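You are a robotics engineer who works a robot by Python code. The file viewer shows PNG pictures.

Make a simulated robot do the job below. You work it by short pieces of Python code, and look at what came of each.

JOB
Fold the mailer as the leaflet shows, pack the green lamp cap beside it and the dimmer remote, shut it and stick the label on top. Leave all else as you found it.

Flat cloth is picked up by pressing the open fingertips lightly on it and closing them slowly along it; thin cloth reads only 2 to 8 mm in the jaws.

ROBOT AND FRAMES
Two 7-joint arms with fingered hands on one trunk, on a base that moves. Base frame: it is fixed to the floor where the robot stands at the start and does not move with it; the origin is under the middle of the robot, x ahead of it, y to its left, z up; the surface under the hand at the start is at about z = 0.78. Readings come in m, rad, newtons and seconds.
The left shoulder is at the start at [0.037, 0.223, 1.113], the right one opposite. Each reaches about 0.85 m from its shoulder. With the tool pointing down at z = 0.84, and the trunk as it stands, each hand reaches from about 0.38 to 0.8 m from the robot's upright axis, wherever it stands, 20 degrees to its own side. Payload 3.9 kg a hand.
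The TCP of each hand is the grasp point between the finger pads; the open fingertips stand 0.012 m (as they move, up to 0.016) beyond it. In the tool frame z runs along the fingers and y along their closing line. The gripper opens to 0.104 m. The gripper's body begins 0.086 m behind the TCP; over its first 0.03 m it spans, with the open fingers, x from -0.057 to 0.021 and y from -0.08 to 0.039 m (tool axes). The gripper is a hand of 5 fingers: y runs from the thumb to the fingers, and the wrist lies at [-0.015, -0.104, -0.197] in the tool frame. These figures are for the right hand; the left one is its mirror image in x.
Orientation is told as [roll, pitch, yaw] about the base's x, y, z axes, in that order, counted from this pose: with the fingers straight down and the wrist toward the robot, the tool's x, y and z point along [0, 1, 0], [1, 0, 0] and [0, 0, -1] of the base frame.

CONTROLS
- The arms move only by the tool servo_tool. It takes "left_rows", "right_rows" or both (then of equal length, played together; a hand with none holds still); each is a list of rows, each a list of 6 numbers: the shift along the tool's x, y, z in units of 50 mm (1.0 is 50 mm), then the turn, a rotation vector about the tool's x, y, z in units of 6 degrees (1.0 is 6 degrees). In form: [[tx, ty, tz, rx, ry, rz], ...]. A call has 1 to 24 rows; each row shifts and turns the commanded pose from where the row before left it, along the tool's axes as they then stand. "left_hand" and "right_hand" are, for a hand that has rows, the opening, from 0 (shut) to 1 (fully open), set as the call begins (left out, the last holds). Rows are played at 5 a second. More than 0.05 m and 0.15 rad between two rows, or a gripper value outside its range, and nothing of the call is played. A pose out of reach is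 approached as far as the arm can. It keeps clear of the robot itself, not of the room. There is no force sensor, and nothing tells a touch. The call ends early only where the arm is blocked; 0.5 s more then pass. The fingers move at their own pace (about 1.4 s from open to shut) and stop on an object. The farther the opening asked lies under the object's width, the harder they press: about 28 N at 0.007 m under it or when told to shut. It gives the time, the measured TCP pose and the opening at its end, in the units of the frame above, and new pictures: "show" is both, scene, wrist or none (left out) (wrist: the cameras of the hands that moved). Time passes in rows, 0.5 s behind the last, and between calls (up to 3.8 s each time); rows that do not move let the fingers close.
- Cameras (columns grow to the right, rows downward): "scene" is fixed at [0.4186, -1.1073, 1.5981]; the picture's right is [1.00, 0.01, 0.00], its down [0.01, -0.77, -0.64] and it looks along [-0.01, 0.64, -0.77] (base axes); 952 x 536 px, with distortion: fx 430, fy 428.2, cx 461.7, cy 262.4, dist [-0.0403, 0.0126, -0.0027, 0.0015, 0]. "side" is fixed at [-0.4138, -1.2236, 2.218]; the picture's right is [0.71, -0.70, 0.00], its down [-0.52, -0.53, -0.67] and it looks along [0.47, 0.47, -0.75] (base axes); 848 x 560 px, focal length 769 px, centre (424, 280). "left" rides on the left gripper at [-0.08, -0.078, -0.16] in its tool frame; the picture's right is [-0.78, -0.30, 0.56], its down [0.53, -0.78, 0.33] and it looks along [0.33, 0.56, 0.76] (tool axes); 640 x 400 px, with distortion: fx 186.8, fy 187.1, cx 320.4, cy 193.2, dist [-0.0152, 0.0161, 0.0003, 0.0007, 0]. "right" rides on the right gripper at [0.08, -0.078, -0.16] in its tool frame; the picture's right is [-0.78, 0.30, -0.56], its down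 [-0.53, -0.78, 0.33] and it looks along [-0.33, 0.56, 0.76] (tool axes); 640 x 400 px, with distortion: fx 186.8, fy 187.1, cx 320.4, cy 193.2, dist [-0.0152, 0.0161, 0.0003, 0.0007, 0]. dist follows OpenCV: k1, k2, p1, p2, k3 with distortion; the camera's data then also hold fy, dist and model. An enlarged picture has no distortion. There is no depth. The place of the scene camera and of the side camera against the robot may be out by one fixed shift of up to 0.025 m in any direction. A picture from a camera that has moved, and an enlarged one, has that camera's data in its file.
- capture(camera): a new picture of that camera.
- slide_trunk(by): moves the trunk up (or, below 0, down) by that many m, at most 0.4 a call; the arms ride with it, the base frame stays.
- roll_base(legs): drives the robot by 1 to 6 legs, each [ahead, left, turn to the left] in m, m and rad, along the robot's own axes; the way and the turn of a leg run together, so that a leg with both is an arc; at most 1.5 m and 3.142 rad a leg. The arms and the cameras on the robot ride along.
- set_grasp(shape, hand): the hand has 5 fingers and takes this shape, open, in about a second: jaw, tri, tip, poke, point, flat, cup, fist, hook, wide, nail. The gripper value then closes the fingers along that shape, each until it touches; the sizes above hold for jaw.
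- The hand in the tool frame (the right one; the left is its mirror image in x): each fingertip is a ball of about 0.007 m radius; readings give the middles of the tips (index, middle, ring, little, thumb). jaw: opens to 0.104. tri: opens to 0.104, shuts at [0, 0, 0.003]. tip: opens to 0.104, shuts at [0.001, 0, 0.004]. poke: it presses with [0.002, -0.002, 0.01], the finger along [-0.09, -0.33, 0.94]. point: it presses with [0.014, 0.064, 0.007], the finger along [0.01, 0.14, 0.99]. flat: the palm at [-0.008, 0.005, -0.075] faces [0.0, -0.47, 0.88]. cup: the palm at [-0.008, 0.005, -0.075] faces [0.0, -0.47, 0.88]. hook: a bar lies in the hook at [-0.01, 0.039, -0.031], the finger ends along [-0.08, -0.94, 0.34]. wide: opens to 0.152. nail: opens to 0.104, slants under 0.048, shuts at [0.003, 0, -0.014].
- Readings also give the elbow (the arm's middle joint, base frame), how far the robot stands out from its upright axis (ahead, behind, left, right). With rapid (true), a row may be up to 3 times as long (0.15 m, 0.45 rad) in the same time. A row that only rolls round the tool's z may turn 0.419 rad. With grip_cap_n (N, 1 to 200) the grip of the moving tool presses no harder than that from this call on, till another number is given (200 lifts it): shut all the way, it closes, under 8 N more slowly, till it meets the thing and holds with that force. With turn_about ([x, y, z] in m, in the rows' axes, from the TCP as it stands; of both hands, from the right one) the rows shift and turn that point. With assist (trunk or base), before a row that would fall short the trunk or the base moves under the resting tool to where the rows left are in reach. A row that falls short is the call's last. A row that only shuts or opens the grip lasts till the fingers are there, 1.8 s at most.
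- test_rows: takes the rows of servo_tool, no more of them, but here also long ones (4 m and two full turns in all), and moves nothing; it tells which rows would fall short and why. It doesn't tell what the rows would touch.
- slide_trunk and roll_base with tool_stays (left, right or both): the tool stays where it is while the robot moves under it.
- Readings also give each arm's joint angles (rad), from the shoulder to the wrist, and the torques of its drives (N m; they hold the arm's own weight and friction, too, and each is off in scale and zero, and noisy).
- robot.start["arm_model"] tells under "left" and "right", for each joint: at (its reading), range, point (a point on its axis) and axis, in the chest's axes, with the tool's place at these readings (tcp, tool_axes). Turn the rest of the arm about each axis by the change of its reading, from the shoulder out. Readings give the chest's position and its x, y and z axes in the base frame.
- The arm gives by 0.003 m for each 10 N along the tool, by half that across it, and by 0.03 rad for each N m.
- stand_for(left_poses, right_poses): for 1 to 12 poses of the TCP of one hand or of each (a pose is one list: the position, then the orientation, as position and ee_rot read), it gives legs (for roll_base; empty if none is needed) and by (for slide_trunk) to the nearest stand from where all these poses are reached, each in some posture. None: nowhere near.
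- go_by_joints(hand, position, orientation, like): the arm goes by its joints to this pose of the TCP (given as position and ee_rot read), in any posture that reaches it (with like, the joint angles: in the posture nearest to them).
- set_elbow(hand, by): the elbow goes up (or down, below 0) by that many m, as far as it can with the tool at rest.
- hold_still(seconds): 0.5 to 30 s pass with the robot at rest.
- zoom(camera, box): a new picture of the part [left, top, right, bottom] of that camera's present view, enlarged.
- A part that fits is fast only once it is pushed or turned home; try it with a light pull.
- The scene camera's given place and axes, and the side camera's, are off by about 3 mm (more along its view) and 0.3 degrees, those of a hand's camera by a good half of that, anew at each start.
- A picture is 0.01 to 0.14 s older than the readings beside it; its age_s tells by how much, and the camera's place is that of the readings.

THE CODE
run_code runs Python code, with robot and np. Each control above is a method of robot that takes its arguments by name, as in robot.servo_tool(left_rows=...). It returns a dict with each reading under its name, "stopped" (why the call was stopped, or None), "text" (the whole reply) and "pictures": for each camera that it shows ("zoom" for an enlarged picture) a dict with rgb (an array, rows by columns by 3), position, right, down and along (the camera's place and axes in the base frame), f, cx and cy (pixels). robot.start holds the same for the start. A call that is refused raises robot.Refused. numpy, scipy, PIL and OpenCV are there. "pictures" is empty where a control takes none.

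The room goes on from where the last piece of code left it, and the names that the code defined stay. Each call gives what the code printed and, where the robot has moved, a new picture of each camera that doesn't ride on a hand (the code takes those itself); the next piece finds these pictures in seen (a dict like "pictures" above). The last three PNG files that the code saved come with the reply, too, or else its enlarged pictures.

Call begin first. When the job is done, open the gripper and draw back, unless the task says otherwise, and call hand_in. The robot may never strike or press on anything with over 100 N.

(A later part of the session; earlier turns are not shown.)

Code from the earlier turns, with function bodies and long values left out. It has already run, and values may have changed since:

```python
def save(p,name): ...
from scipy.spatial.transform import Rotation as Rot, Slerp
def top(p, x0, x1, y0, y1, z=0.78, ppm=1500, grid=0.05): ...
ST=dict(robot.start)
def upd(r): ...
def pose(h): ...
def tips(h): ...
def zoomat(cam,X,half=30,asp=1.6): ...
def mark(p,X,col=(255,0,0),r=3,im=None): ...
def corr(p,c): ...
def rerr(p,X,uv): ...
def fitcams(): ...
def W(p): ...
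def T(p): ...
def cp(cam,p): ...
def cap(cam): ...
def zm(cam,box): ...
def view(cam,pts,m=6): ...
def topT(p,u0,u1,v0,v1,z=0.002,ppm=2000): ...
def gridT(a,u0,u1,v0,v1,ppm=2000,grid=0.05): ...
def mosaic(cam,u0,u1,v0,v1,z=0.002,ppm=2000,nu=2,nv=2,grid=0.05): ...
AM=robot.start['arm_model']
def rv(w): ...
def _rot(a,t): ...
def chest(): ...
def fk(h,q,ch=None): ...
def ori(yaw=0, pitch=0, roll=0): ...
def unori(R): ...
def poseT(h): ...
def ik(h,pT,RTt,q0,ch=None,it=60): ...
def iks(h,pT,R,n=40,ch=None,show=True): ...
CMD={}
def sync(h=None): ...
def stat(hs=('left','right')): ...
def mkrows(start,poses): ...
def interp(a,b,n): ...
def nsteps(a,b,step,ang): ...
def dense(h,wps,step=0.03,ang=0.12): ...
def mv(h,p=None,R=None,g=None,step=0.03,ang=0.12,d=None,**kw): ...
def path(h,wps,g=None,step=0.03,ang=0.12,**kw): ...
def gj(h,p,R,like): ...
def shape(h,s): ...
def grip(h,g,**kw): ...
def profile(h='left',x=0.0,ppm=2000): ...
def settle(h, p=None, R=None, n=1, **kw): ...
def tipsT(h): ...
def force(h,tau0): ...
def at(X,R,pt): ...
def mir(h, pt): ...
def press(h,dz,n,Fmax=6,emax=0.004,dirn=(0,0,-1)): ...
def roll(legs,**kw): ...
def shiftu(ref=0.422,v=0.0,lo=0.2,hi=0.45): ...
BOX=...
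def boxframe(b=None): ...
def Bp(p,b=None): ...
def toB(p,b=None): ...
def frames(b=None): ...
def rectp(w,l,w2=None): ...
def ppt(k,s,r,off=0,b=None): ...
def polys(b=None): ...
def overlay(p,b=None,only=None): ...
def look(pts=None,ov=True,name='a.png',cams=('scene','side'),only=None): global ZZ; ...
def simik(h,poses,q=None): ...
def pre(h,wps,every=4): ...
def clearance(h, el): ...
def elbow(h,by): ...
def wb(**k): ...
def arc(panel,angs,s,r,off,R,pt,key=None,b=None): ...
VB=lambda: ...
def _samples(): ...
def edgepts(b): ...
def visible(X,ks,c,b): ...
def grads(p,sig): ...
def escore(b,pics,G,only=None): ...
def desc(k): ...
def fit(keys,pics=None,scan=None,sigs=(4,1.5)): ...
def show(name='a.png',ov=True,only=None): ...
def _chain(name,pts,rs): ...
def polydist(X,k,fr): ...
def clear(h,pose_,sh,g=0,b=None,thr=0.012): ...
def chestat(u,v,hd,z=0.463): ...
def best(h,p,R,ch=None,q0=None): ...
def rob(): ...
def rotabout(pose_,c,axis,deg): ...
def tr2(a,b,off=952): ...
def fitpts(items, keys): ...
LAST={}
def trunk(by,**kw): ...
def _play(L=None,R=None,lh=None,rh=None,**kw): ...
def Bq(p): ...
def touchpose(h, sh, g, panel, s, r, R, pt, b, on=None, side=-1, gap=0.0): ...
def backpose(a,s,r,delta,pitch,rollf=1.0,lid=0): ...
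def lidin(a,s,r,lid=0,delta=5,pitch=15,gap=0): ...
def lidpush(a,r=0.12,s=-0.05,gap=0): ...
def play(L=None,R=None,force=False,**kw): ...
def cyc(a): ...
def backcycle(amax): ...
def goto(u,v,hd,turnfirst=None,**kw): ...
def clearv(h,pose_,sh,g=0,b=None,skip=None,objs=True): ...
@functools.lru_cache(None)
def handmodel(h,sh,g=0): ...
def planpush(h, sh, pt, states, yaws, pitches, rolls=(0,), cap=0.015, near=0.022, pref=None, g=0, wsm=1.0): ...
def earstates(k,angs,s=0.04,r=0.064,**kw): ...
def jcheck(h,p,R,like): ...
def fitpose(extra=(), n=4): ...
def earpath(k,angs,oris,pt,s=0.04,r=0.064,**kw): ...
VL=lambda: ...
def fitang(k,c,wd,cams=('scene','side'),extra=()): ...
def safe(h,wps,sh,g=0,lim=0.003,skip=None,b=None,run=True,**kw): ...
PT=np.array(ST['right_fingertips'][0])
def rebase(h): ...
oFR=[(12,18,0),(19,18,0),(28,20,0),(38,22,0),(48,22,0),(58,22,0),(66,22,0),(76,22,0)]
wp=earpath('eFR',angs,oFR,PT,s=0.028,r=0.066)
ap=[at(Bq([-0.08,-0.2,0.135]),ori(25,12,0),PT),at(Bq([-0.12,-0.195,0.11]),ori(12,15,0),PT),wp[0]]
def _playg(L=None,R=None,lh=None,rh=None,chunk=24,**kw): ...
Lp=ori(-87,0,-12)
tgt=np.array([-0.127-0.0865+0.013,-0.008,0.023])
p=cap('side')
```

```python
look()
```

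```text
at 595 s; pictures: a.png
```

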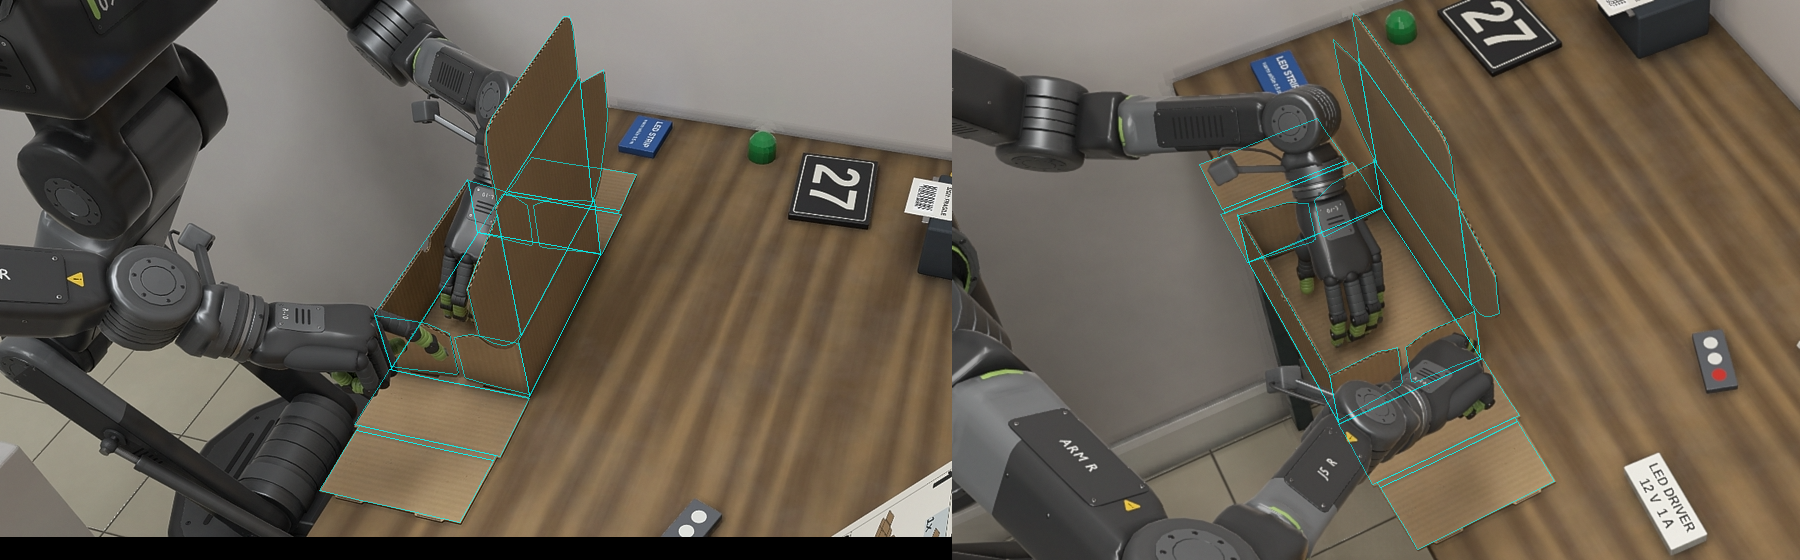

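```python
print(T(fk('right',ST['right_joint angles'])[2][1]),T(fk('left',ST['left_joint angles'])[2][1]), ST['trunk travel left (down, up)'])
print({k:v for k,v in ST.items() if 'stands' in k or 'out' in k})
print(np.array(AM['right']['range']).round(2),np.array(AM['left']['range']).round(2))
for yaw,pitch in[(0,42),(10,55),(20,55),(10,65)]:
    R=ori(yaw,pitch,0);print(yaw,pitch)
    for a in(0,30,60,90):
        b=wb(oR=a);po=at(ppt('oR',-0.0865+0.011,0.072,-0.009,b),R,PT)
        print('  ',a,clear('right',po,'point',0,b,thr=0.015),(po[0]+R@[-0.015,-0.104,-0.197]).round(2))
```

```text
[-0.5354 -0.2208  0.4421] [-0.5584  0.2247  0.4419] [-0.339, 0.052]
{'stands out': [0.499, 0.343, 0.336, 0.616], "left joints allow a turn about the tool's z of": [1.571, -1.745], "right joints allow a turn about the tool's z of": [2.443, -0.175], 'right hand out of reach, approached as far as the arm can': 'row 1', 'left hand out of reach, approached as far as the arm can': 'row 1'}
[[-1.15  2.97]
 [-0.4   2.57]
 [-2.57  2.57]
 [ 0.03  2.51]
 [-2.86  2.86]
 [-2.01  2.01]
 [-3.    3.  ]] [[-1.15  2.97]
 [-0.4   2.57]
 [-2.57  2.57]
 [ 0.03  2.51]
 [-2.86  2.86]
 [-2.01  2.01]
 [-3.    3.  ]]
0 42
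   0 oR/index:-2 table/index_tip:4 sR/index:10 [-0.46 -0.24  0.03]
   30 oR/index:-2 sR/index:10 [-0.46 -0.24  0.07]
   60 oR/index:-1 sR/index:10 [-0.46 -0.21  0.09]
   90 oR/index:-0 eFR/index:3 F/index:3 sR/index:10 [-0.46 -0.18  0.11]
10 55
   0 oR/index:1 table/index_tip:4 sR/index:10 [-0.45 -0.29 -0.03]
   30 oR/index_tip:1 sR/index:11 [-0.45 -0.28  0.01]
   60 oR/index_tip:1 sR/index:11 [-0.45 -0.26  0.04]
   90 oR/index_tip:0 eFR/index:4 F/index:5 sR/index_tip:12 [-0.45 -0.22  0.05]
20 55
   0 oR/index:1 table/index_tip:4 sR/index:8 iR/index:13 [-0.43 -0.33 -0.03]
   30 oR/index_tip:1 sR/index:10 [-0.43 -0.32  0.01]
   60 oR/index_tip:0 sR/index:11 [-0.43 -0.3   0.04]
   90 oR/index_tip:-0 eFR/index_tip:4 F/index:6 sR/index_tip:11 [-0.43 -0.27  0.05]
10 65
   0 oR/index_tip:1 table/index_tip:3 sR/index:10 [-0.44 -0.29 -0.07]
   30 oR/index_tip:1 sR/index_tip:12 [-0.44 -0.28 -0.04]
   60 oR/index_tip:1 sR/index_tip:11 [-0.44 -0.26 -0.01]
   90 oR/index_tip:0 eFR/index:4 F/index:5 sR/index_tip:11 [-0.44 -0.22  0.01]
at 595 s; pictures: none, as the robot has not moved
```

```python
def chat(u,v,hd,dz=0):
    c,Rc=chest();a=rob();Q=Rot.from_euler('z',hd-a[2],degrees=True).as_matrix()
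    cT=T(c);cT=np.r_[u,v,0]+Q@(cT-np.r_[a[0],a[1],0])+[0,0,dz]
    return W(cT),Q@Rc
for u in(-0.6,-0.66,-0.70):
    ch=chat(u,-0.0,0);print('stand',u)
    for a in(0,90):
        po=at(ppt('oR',-0.0865+0.011,0.072,-0.009,wb(oR=a)),ori(10,50,0),PT);best('right',*po,ch=ch)
    best('left',Bq([-0.015,0,0.003]),ori(-86,0,0),ch=ch)
print(clear('left',(Bq([-0.015,0,0.011]),ori(-86,0,0)),'jaw',0.7,thr=0.03))
print(clear('left',(Bq([-0.02,0,0.011]),ori(-88,0,-5)),'jaw',0.7,thr=0.03))
```

```text
stand -0.6
right [-0.4   0.44 -0.3   1.57  0.59  0.49 -0.25] el [-0.69 -0.36  0.16] m0.75
right [-0.43  0.29 -0.12  1.56  0.13  0.43  0.09] el [-0.71 -0.32  0.15] m0.70
right [ 0.16  0.89 -1.31  1.92 -1.38 -1.07  2.07] el [-0.55 -0.47  0.22] m0.59
right [-0.51  0.25 -0.2   1.92  0.7   0.19 -0.57] el [-0.73 -0.3   0.16] m0.59
left [ 0.79  0.29 -1.05  1.27  1.26 -1.07 -0.84] el [-0.36  0.3   0.22] m0.69
left [ 1.32  0.33 -1.96  1.27 -1.13  0.53  2.26] el [-0.29  0.31  0.35] m0.61
stand -0.66
right [-0.23  0.43 -0.33  1.46  0.61  0.43 -0.23] el [-0.7  -0.35  0.15] m0.83
right [-0.24  0.39 -0.28  1.46  0.48  0.41 -0.14] el [-0.71 -0.34  0.14] m0.79
right [ 0.23  0.83 -1.2   1.82 -1.31 -0.93  2.07] el [-0.59 -0.45  0.21] m0.70
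right [-0.33  0.24 -0.21  1.82  0.92  0.12 -0.77] el [-0.74 -0.3   0.13] m0.64
left [ 1.27  0.2  -1.85  0.92 -0.96  0.71  1.99] el [-0.34  0.27  0.34] m0.61
left [ 0.9   0.15 -0.99  0.92  1.34 -1.1  -1.06] el [-0.39  0.25  0.25] m0.55
stand -0.7
right [-0.11  0.42 -0.37  1.37  0.62  0.41 -0.22] el [-0.71 -0.35  0.14] m0.82
right [-0.11  0.41 -0.36  1.37  0.6   0.4  -0.2 ] el [-0.71 -0.35  0.14] m0.81
right [ 0.27  0.77 -1.13  1.73 -1.29 -0.82  2.07] el [-0.62 -0.44  0.2 ] m0.78
right [-0.21  0.21 -0.2   1.73  0.99  0.08 -0.83] el [-0.74 -0.29  0.12] m0.62
left [ 1.25  0.04 -1.88  0.54 -0.75  0.86  1.76] el [-0.38  0.22  0.33] m0.44
left [ 1.02  0.   -0.94  0.54  1.4  -1.11 -1.28] el [-0.41  0.21  0.28] m0.40
base/middle_tip:-1 table/middle_tip:0
base/middle_tip:-2 table/middle_tip:-1 lid/wrist_tip:24 dL/wrist_tip:26
at 595 s; pictures: none, as the robot has not moved
```

```python
mv('left',Bq([-0.018,0,0.03]),ori(-88,0,-3))
goto(-0.66,0.02,0,tool_stays='left')
stat();print(rob())
po=at([-0.27,-0.25,0.10],ori(10,45,0),PT)
q1=jcheck('right',*po,[-0.1,0.3,-0.3,1.9,0.6,0.1,-0.4])
```

```text
None robot at [-0.6596  0.0179] 0.1
l p[-0.1448 -0.0118  0.0305] o[-87.6   0.3  -3.3] w0.0710 el[-0.39  0.23  0.24] q[ 0.86  0.02 -0.7   0.89  1.11 -1.31 -1.08] err[-0.1 -2.5  0.5] 0.6deg
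r p[-0.2422 -0.2709  0.1247] o[27.3 15.2  0. ] w0.0960 el[-0.57 -0.52  0.45] q[ 1.82  1.37 -2.39  2.1   0.27 -0.29  1.19] err[0. 0. 0.] 0.0deg
[-0.6596  0.0179  0.1469]
[-0.65  0.54  0.05  2.04  0.74  0.09 -0.28] 0.0001
[-0.24 -0.27  0.13] el [-0.57 -0.52  0.45] wr [-0.37 -0.35  0.29]
[-0.25 -0.18  0.12] el [-0.53 -0.51  0.41] wr [-0.36 -0.3   0.27]
[-0.26 -0.08  0.12] el [-0.51 -0.49  0.35] wr [-0.36 -0.24  0.24]
[-0.27 -0.03  0.14] el [-0.53 -0.46  0.27] wr [-0.37 -0.21  0.22]
[-0.26 -0.03  0.14] el [-0.6  -0.43  0.21] wr [-0.39 -0.21  0.19]
[-0.26 -0.12  0.12] el [-0.69 -0.4   0.19] wr [-0.43 -0.25  0.15]
[-0.31 -0.27  0.06] el [-0.8  -0.37  0.21] wr [-0.52 -0.32  0.12]
at 599 s; pictures: scene, side
```

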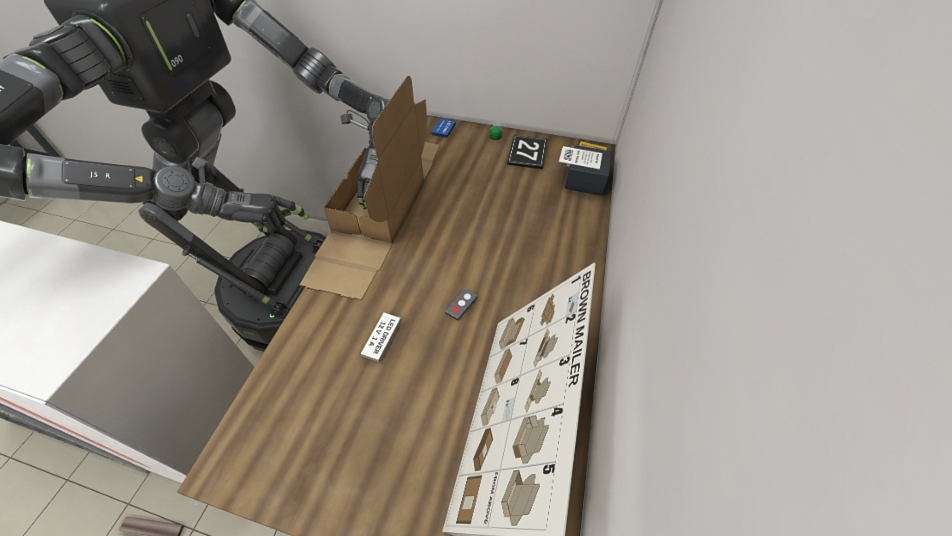

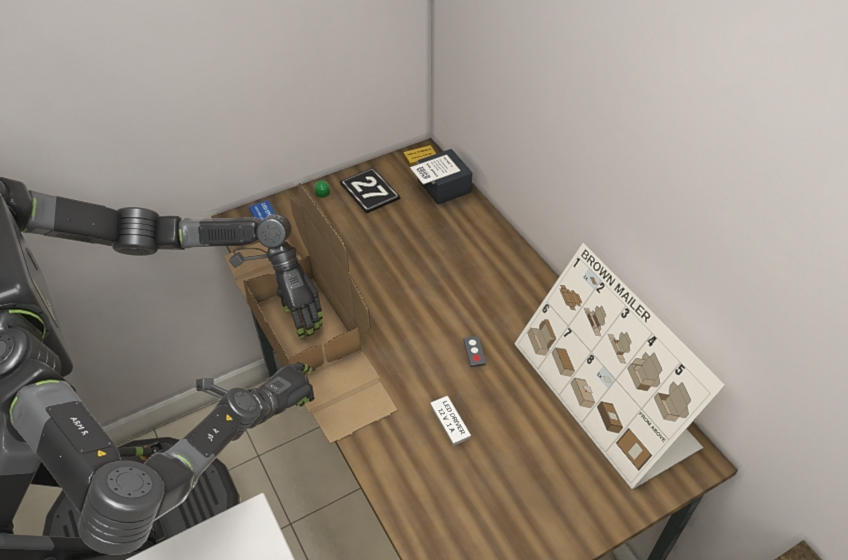

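```python
def circ(h,po):
    sho=T(fk(h,ST[h+'_joint angles'])[2][1]);P=T(fk(h,ST[h+'_joint angles'])[2]);l1=np.linalg.norm(P[3]-P[1]);l2=np.linalg.norm(P[5]-P[3])
    w=po[0]+po[1]@mir(h,[0.015,-0.104,-0.197]);d=w-sho;D=np.linalg.norm(d);d/=D
    a=(l1**2-l2**2+D*D)/(2*D);r=np.sqrt(l1**2-a*a);dn=np.array([0,0,-1.])+d*d[2];dn/=np.linalg.norm(dn);sd=np.cross(d,dn);sd*=np.sign(sd[1])*(1 if h=='left' else -1)
    print('wrist',w.round(2),'D %.2f'%D)
    for t in range(0,121,15):
        e=sho+a*d+r*(np.cos(np.radians(t))*dn+np.sin(np.radians(t))*sd);print('  ',t,e.round(2),'%.3f'%clearance(h,e))
for tip,o in(([-0.24,-0.16,0.2],(20,25,0)),([-0.22,-0.2,0.22],(15,30,0))):
    po=at(tip,ori(*o),PT);circ('right',po);pre('right',[po],every=10)
```

```text
wrist [-0.45 -0.27  0.31] D 0.25
   0 [-0.67 -0.2   0.11] 0.180
   15 [-0.69 -0.27  0.12] 0.107
   30 [-0.7  -0.34  0.15] 0.036
   45 [-0.69 -0.4   0.19] -0.025
   60 [-0.67 -0.46  0.24] -0.005
   75 [-0.65 -0.5   0.29] 0.054
   90 [-0.61 -0.52  0.36] 0.117
   105 [-0.57 -0.52  0.42] 0.180
   120 [-0.52 -0.51  0.48] 0.238
0 [ 1.72  1.4  -2.29  2.2   0.12 -0.39  1.32] e0.000 el [-0.58 -0.52  0.44] wr [-0.39 -0.33  0.29]
3 [ 1.56  1.36 -2.19  2.47 -0.2  -0.78  1.63] e0.000 el [-0.56 -0.52  0.43] wr [-0.45 -0.27  0.31]
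wrist [-0.45 -0.29  0.31] D 0.26
   0 [-0.66 -0.2   0.11] 0.178
   15 [-0.69 -0.27  0.12] 0.107
   30 [-0.7  -0.34  0.15] 0.038
   45 [-0.7  -0.4   0.19] -0.022
   60 [-0.69 -0.46  0.24] -0.005
   75 [-0.67 -0.5   0.3 ] 0.054
   90 [-0.64 -0.52  0.36] 0.118
   105 [-0.6  -0.53  0.42] 0.181
   120 [-0.55 -0.51  0.48] 0.240
0 [ 1.68  1.44 -2.24  2.22  0.03 -0.41  1.4 ] e0.000 el [-0.59 -0.53  0.44] wr [-0.4  -0.33  0.3 ]
2 [ 1.56  1.45 -2.17  2.43 -0.31 -0.76  1.72] e0.000 el [-0.59 -0.53  0.43] wr [-0.45 -0.29  0.31]
at 599 s; pictures: none, as the robot has not moved
```

```python
goto(-0.66,0.06,0,tool_stays='left')
kL=CMD['left'];trunk(0.045,tool_stays='left');CMD['left']=kL
stat()
po=at([-0.13,-0.25,0.2],ori(10,25,0),PT);circ('right',po);pre('right',[po],every=10);print(clear('right',po,'point',thr=0.06))
```

```text
None robot at [-0.6597  0.0628] -0.1
None [-0.691  0.06   0.487] [-0.384, 0.008]
l p[-0.1447 -0.0121  0.0293] o[-87.5   0.3  -3.3] w0.0710 el[-0.39  0.23  0.3 ] q[ 0.91 -0.15 -0.7   0.53  1.11 -1.15 -1.23] err[ 0.1 -2.8 -0.7] 0.7deg
r p[-0.2442 -0.2296  0.1687] o[27.2 15.2  0. ] w0.0960 el[-0.59 -0.48  0.45] q[ 0.98  1.42 -1.48  2.09  0.63 -0.36  0.73] err[0. 0. 0.] 0.0deg
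wrist [-0.36 -0.32  0.31] D 0.38
   0 [-0.59 -0.19  0.17] 0.182
   15 [-0.62 -0.25  0.17] 0.123
   30 [-0.64 -0.31  0.2 ] 0.067
   45 [-0.64 -0.37  0.23] 0.031
   60 [-0.64 -0.41  0.28] 0.042
   75 [-0.63 -0.45  0.33] 0.090
   90 [-0.61 -0.47  0.39] 0.147
   105 [-0.57 -0.48  0.45] 0.204
   120 [-0.54 -0.47  0.5 ] 0.258
0 [ 0.89  1.41 -1.39  2.05  0.38 -0.36  1.  ] e0.000 el [-0.59 -0.48  0.44] wr [-0.37 -0.32  0.32]
2 [ 0.73  1.35 -1.23  1.98 -0.01 -0.46  1.42] e0.000 el [-0.59 -0.48  0.42] wr [-0.36 -0.32  0.31]
at 602 s; pictures: scene, side
```

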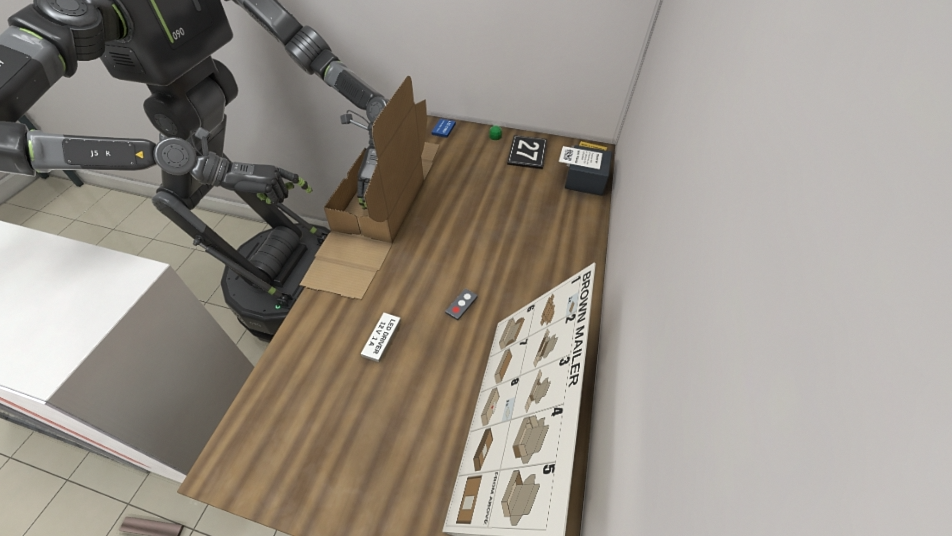

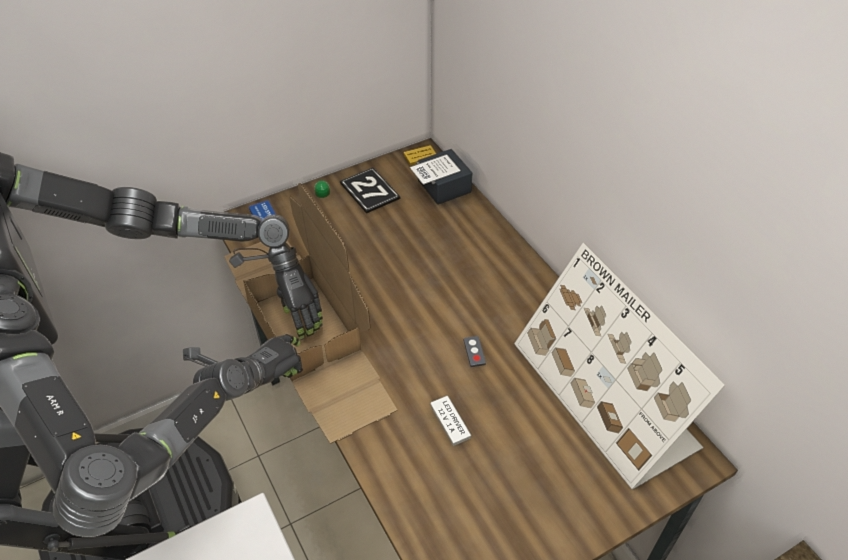

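```python
mv('right',*po)
elbow('right',-0.15);elbow('right',-0.09)
print(ST['trunk travel left (down, up)'],T(ST['chest position']))
```

```text
None
r p[-0.1838 -0.2711  0.1755] o[10.1 25.1 -0.1] w0.0960 el[-0.64 -0.42  0.28] q[-0.05  0.9  -0.1   2.    0.58 -0.66  0.35] err[-1.   1.9  1.8] 0.1deg
None
r p[-0.1839 -0.2707  0.1758] o[10.2 25.2 -0.1] w0.0960 el[-0.63 -0.3   0.19] q[-0.01  0.4   0.25  2.    0.68 -0.99 -0.24] err[-1.1  2.3  2.1] 0.3deg
[-0.384, 0.008] [-0.6908  0.0609  0.4864]
at 607 s; pictures: scene, side
```

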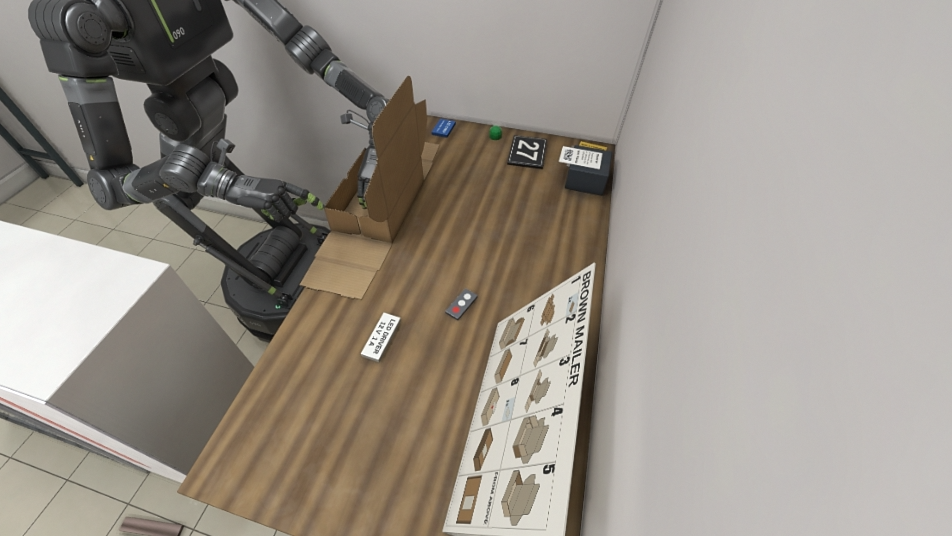

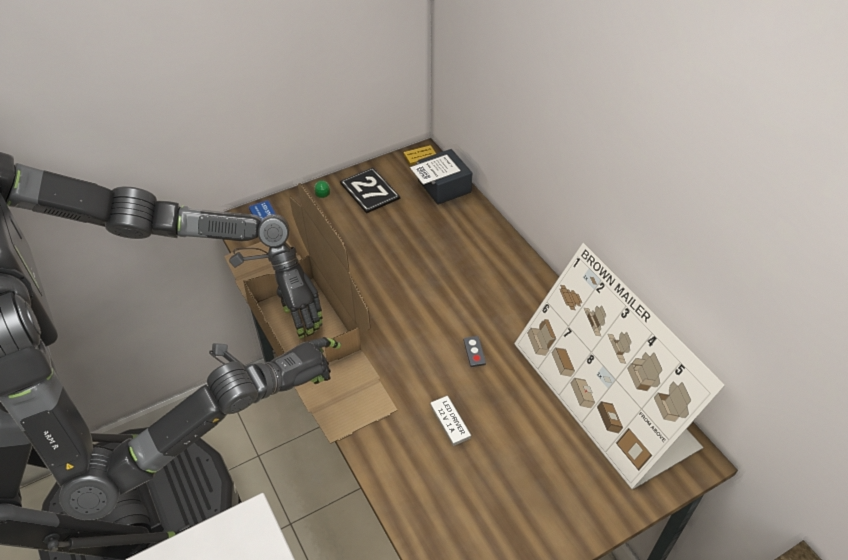

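```python
kL=CMD['left'];trunk(-0.045,tool_stays='left');CMD['left']=kL
R4=ori(8,55,0)
X0=ppt('oR',-0.0865+0.011,0.072,-0.013)
print(X0)
wps=[at([-0.2,-0.22,0.14],ori(8,40,0),PT),at([-0.245,X0[1],0.06],R4,PT),at([-0.24,X0[1],X0[2]-0.002],R4,PT)]
pre('right',wps)
safe('right',wps,'point',chunk=4)
rebase('right');rebase('left');stat();print(tipsT('right')[0])
```

```text
None [-0.687  0.06   0.441] [-0.339, 0.053]
[-0.2003 -0.2144 -0.0114]
0 [-0.19  0.58  0.14  2.06  0.62 -0.68 -0.  ] e0.000 el [-0.68 -0.34  0.17] wr [-0.39 -0.31  0.24]
4 [-0.48  0.49  0.02  1.93  0.59  0.07 -0.14] e0.000 el [-0.77 -0.32  0.18] wr [-0.47 -0.28  0.11]
8 [-0.36  0.5  -0.23  1.48  0.51  0.6  -0.07] e0.000 el [-0.74 -0.31  0.17] wr [-0.49 -0.28 -0.01]
9 [-0.31  0.49 -0.28  1.35  0.49  0.67 -0.04] e0.000 el [-0.72 -0.31  0.16] wr [-0.49 -0.28 -0.04]
rebase right [-0.2  0.6  0.3] [ 0.14  0.19 -0.17]
rebase left [-0.8 -2.6  1.1] [-0.35  0.22  0.48]
l p[-0.1463 -0.0123  0.0309] o[-87.5   0.4  -3.1] w0.0710 el[-0.38  0.25  0.26] q[ 0.94 -0.04 -0.85  0.78  1.21 -1.21 -1.04] err[-0.7 -0.3 -0.2] 0.2deg
r p[-0.2729 -0.2323 -0.0646] o[ 7.6 54.9  0.3] w0.0960 el[-0.72 -0.3   0.15] q[-0.31  0.47 -0.26  1.36  0.46  0.65 -0.02] err[ 0.5 -0.3 -0.6] 0.1deg
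[-0.2397 -0.2144 -0.014 ]
at 617 s; pictures: scene, side
```

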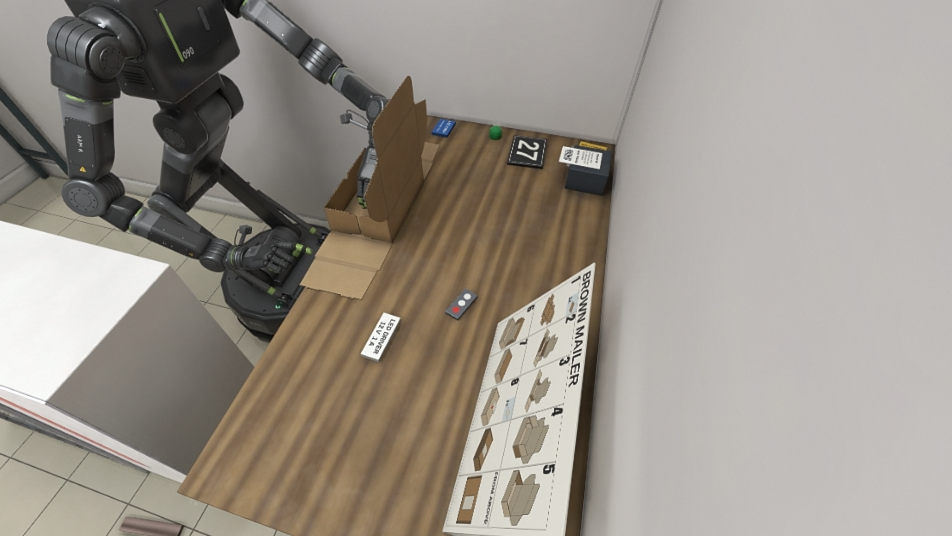

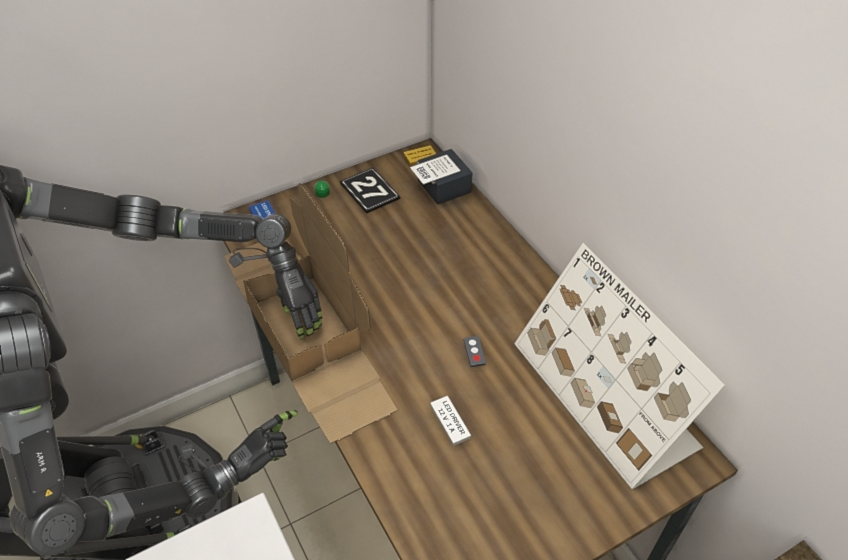

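```python
mv('left',Bq([-0.028,-0.03,0.02]),ori(-88,0,-1))
press('left',0.0035,5,Fmax=16,emax=0.007)
path('right',[at(X0,R4,PT)],step=0.015)
print(tipsT('right')[0])
path('right',arc('oR',range(0,36,5),-0.0865+0.011,0.072,-0.009,R4,PT),step=0.02)
stat();BOX['oR']=35;look()
```

```text
[-154.5  -39.4   16.5] [-0.1  0.5  1.4] [ 0.2 -0.3 -0.6] [13.7 14.  17.2 30.1 14.8] [0. 0. 0. 0. 0.]
[-154.5  -39.4   13. ] [0.2 0.8 0.3] [ 1.  -1.2 -1.3] [ 9.1  9.4 12.6 25.5 10.2] [0. 0. 0. 0. 0.]
[-154.5  -39.4    9.5] [-0.9  0.8  2.2] [ 0.1  0.3 -3.4] [ 7.6  8.4 11.1 24.1  8.5] [0.  1.4 0.  0.  0. ]
[-154.5  -39.4    6. ] [-0.5  0.4  5.6] [ 0.9  0.3 -8.7] [ 7.7  7.7 11.3 24.3  8.2] [0.  1.1 0.  0.  0. ]
[-154.5  -39.4    2.5] [ 0.7 -2.1  8.5] [  1.6  -0.7 -14.6] [ 7.1  7.4 10.7 23.7  7.8] [0.  2.7 0.  0.  0.4]
[-0.2025 -0.2151 -0.0132]
l p[-0.1531 -0.0408  0.0118] o[-88.    0.7  -0.7] w0.0738 el[-0.37  0.25  0.27] q[ 1.   -0.05 -1.16  0.74  1.44 -1.01 -1.03] err[ 1.4 -1.3  9.3] 0.8deg
r p[-0.2342 -0.2255 -0.0143] o[ 7.6 55.   0.2] w0.0960 el[-0.72 -0.31  0.15] q[-0.29  0.47 -0.19  1.53  0.48  0.46 -0.06] err[-0.7 -0.7  1. ] 0.3deg
at 625 s; pictures: scene, side, a.png
```

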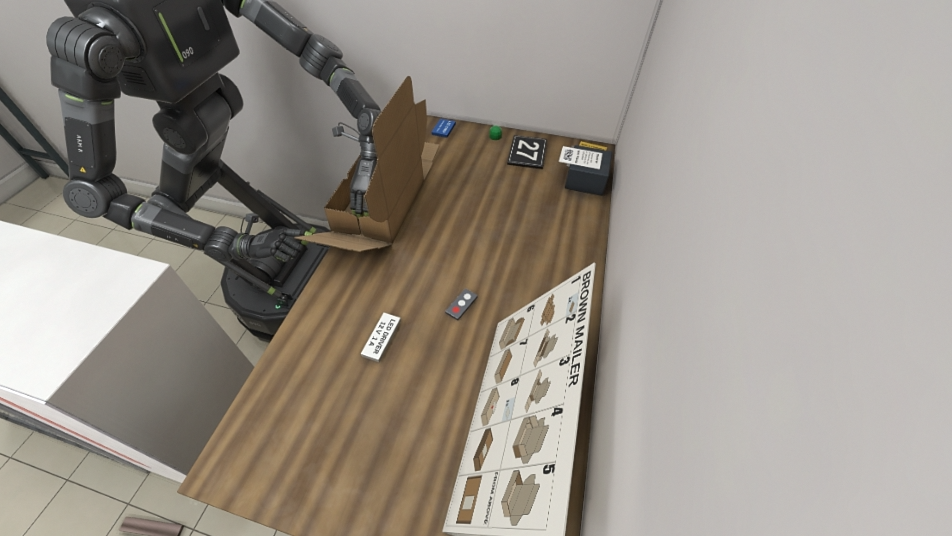

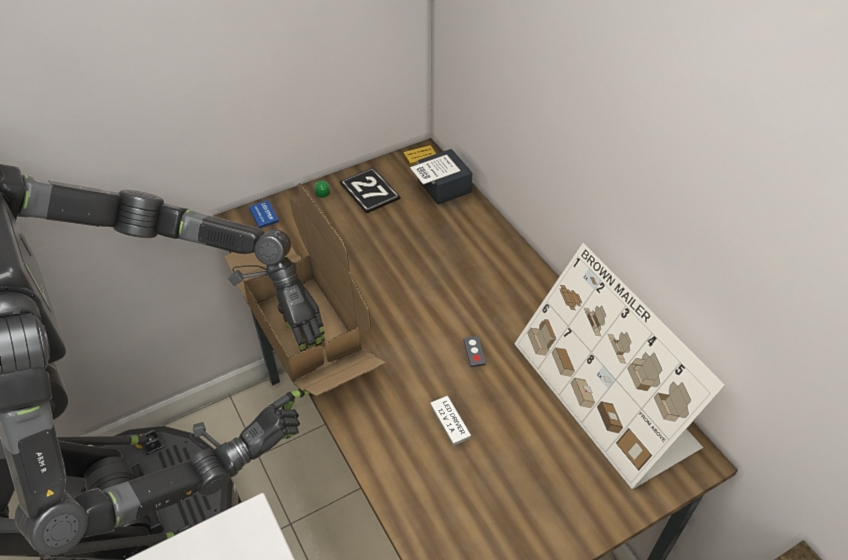

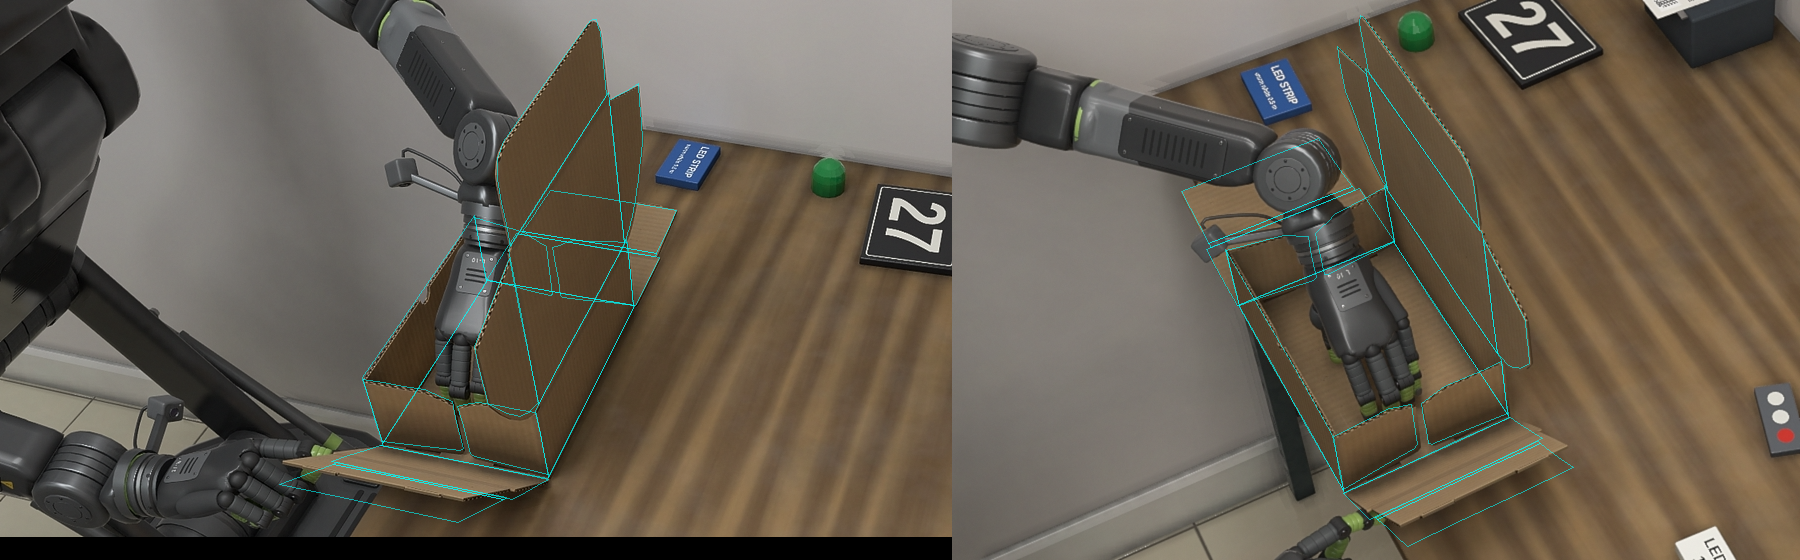

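```python
fitang('oR',40,10)
path('right',arc('oR',range(40,81,5),-0.0865+0.013,0.072,-0.009,R4,PT),step=0.02)
stat();fitang('oR',82,10);fit(['u','v','yaw','oR']);show();print(tipsT('right')[0])
```

```text
oR 41.0 129.3 20.6
l p[-0.1533 -0.0416  0.0111] o[-88.1   0.5  -0.7] w0.0736 el[-0.37  0.25  0.27] q[ 1.   -0.05 -1.16  0.73  1.44 -1.01 -1.02] err[ 1.2 -2.1  8.6] 0.6deg
r p[-0.2325 -0.1827  0.0205] o[ 7.4 55.2  0.4] w0.0001 el[-0.73 -0.27  0.14] q[-0.33  0.36 -0.14  1.7   0.46  0.3  -0.16] err[-0.5 -0.7  0.4] 0.4deg
oR 81.0 59.3 7.3
fit {'u': -0.1265, 'v': -0.0102, 'yaw': 0.6, 'oR': 81.8} 351
[-0.1989 -0.1637  0.0715]
at 627 s; pictures: scene, side, a.png
```

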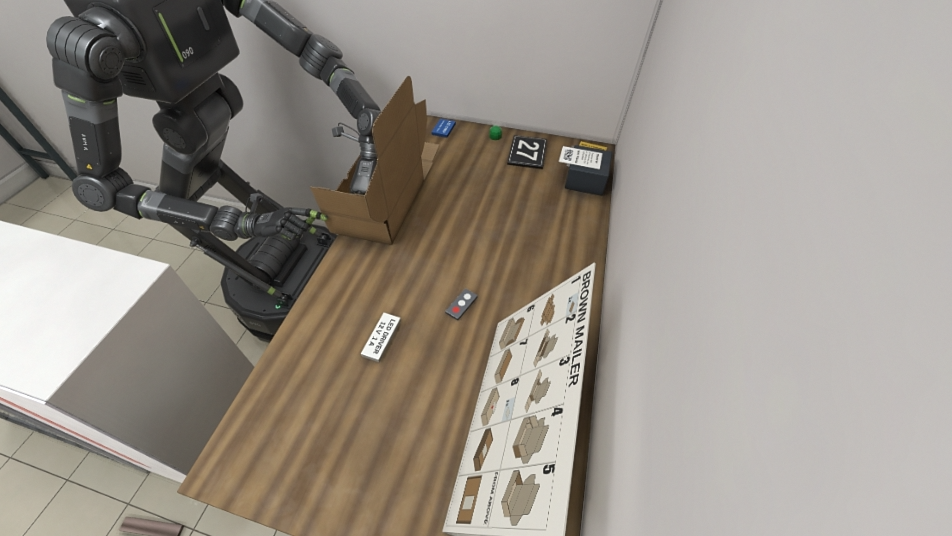

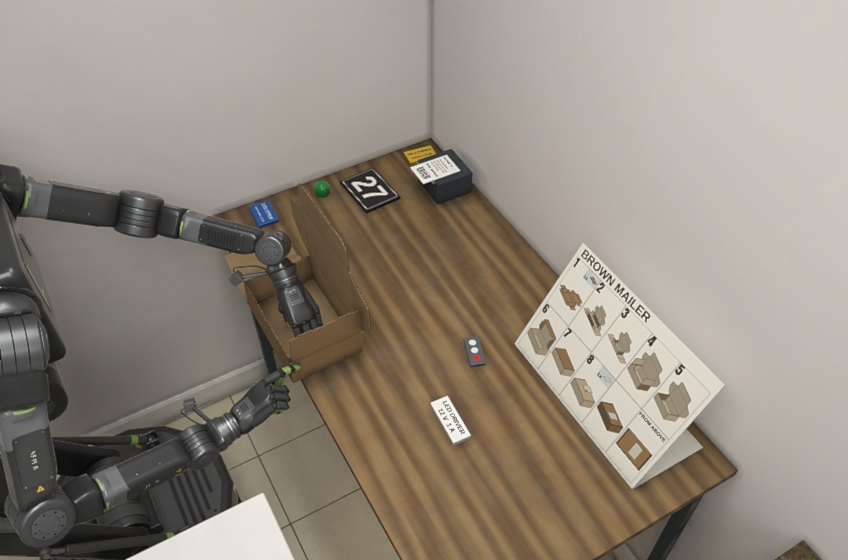

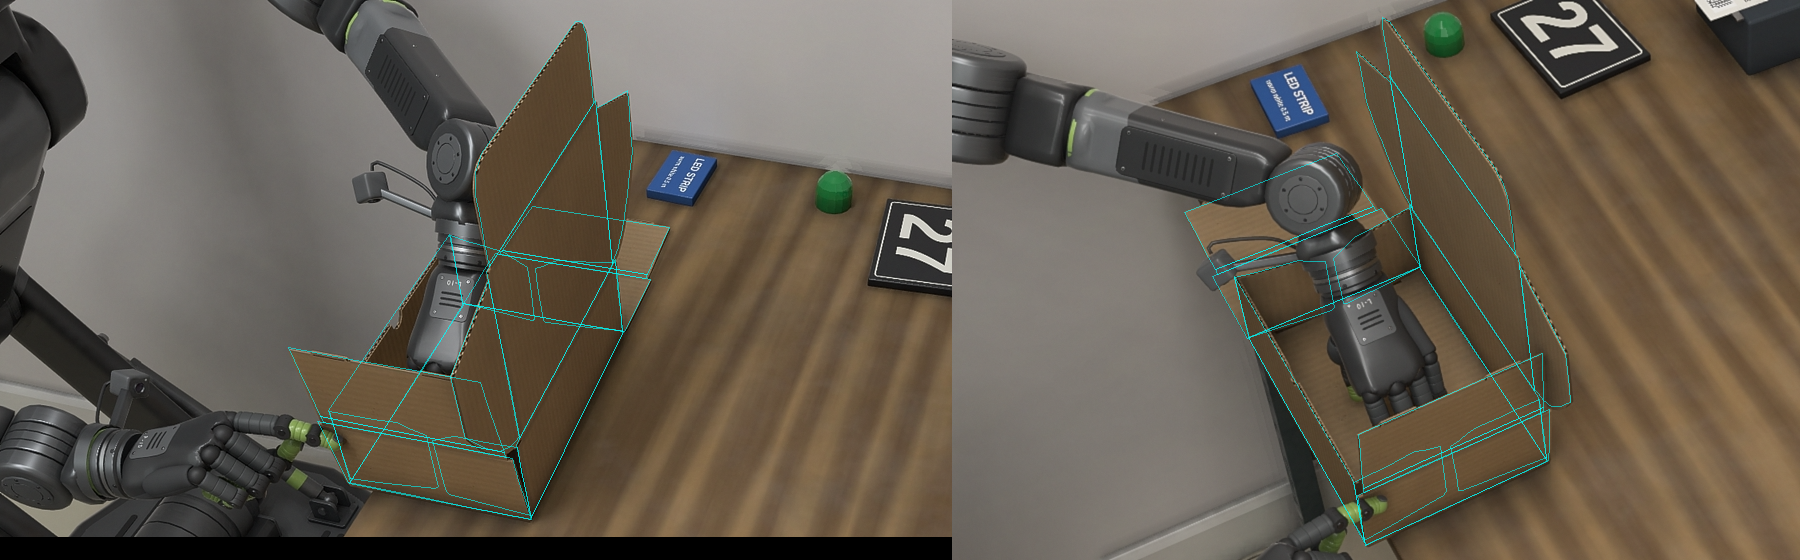

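```python
print(np.array(ST['right_fingertips']).round(3))
tau0=np.array(ST['right_joint torques'])
for a in(84,88,91):
    path('right',arc('oR',[a],-0.0865+0.013,0.072,-0.009,R4,PT),step=0.02);print(a,force('right',tau0).round(1),tipsT('right')[0],ST['right_width'])
fitang('oR',90,8);fit(['u','v','yaw','oR']);show(ov=False)
```

```text
[[ 0.014  0.062  0.   ]
 [-0.009 -0.007 -0.057]
 [-0.025 -0.01  -0.063]
 [-0.037 -0.01  -0.067]
 [ 0.019  0.031 -0.026]]
84 [ 2.1 -0.2  0.6] [-0.1994 -0.1604  0.0725] 0.096
88 [ 0.8 -0.2  0.8] [-0.2    -0.1549  0.0723] 0.096
91 [0.4 1.6 1.2] [-0.1995 -0.1519  0.0742] 0.0
oR 90.0 72.9 21.2
fit {'u': -0.1265, 'v': -0.0122, 'yaw': 0.6, 'oR': 90.8} 336
at 629 s; pictures: scene, side, a.png
```

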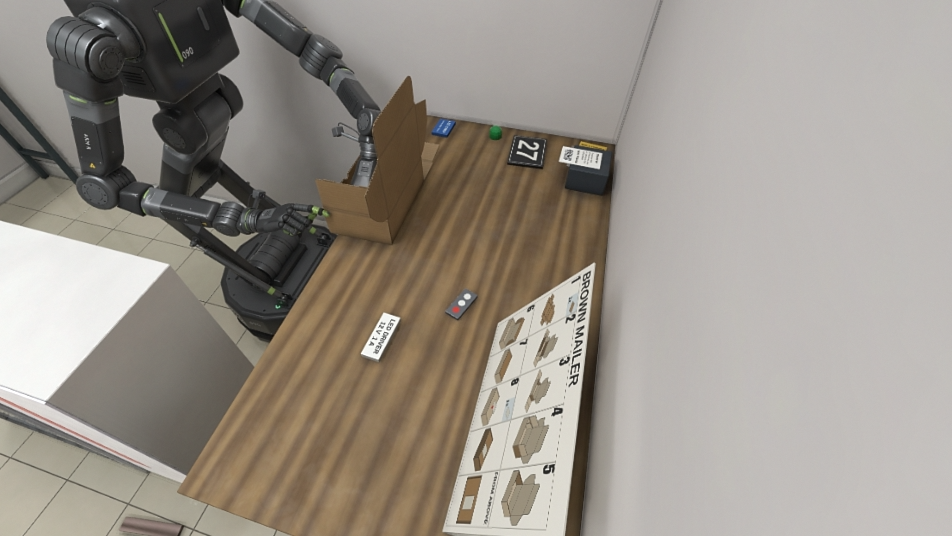

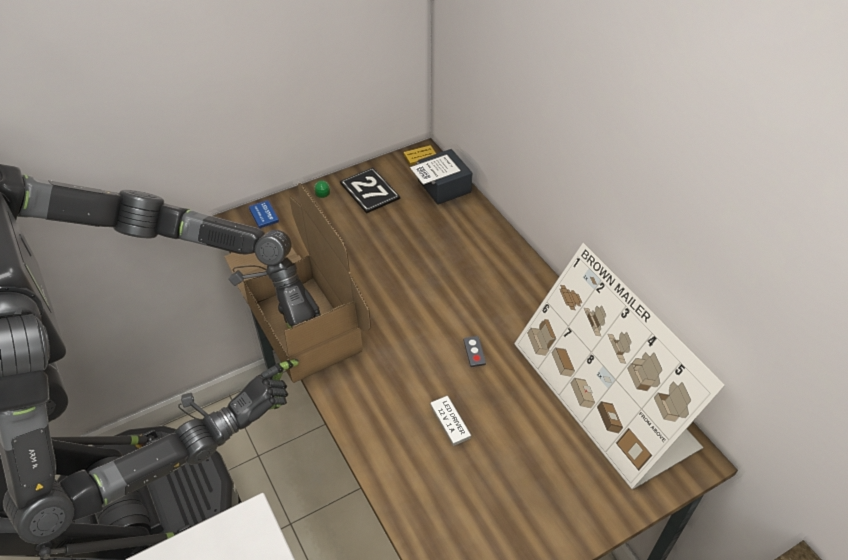

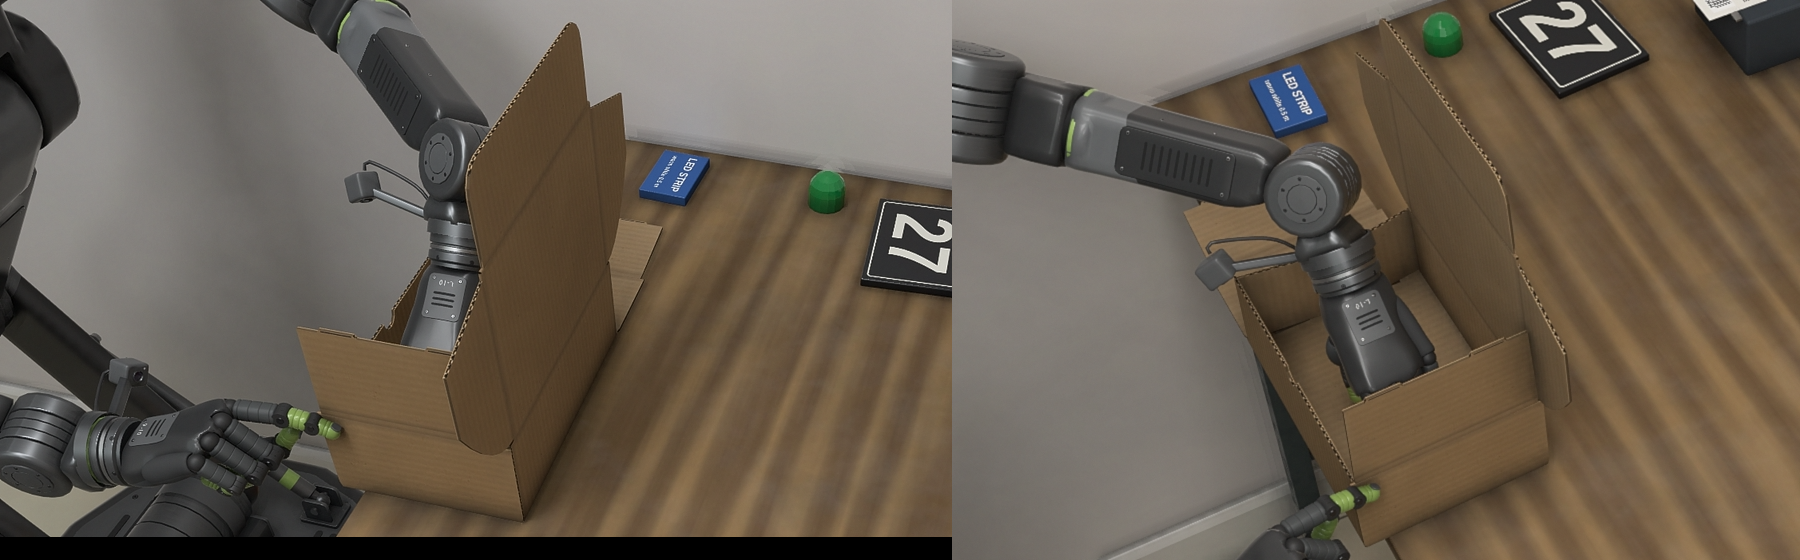

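```python
path('right',arc('oR',range(80,29,-10),-0.0865+0.011,0.072,-0.010,R4,PT),step=0.02)
mv('right',d=[-0.045,0,0])
fitang('oR',50,20);fit(['u','v','yaw','oR']);show();stat()
```

```text
oR 55.0 110.7 6.8
fit {'u': -0.1266, 'v': -0.0113, 'yaw': 0.7, 'oR': 54.8} 487
l p[-0.1532 -0.0414  0.0115] o[-88.1   0.6  -0.6] w0.0721 el[-0.37  0.25  0.27] q[ 1.   -0.05 -1.16  0.73  1.44 -1.01 -1.03] err[ 1.3 -2.   9. ] 0.7deg
r p[-0.2769 -0.2291 -0.0217] o[ 7.8 55.1  0.2] w0.0000 el[-0.75 -0.31  0.17] q[-0.4   0.49 -0.19  1.56  0.51  0.54 -0.08] err[1.  2.  0.2] 0.2deg
at 633 s; pictures: scene, side, a.png
```

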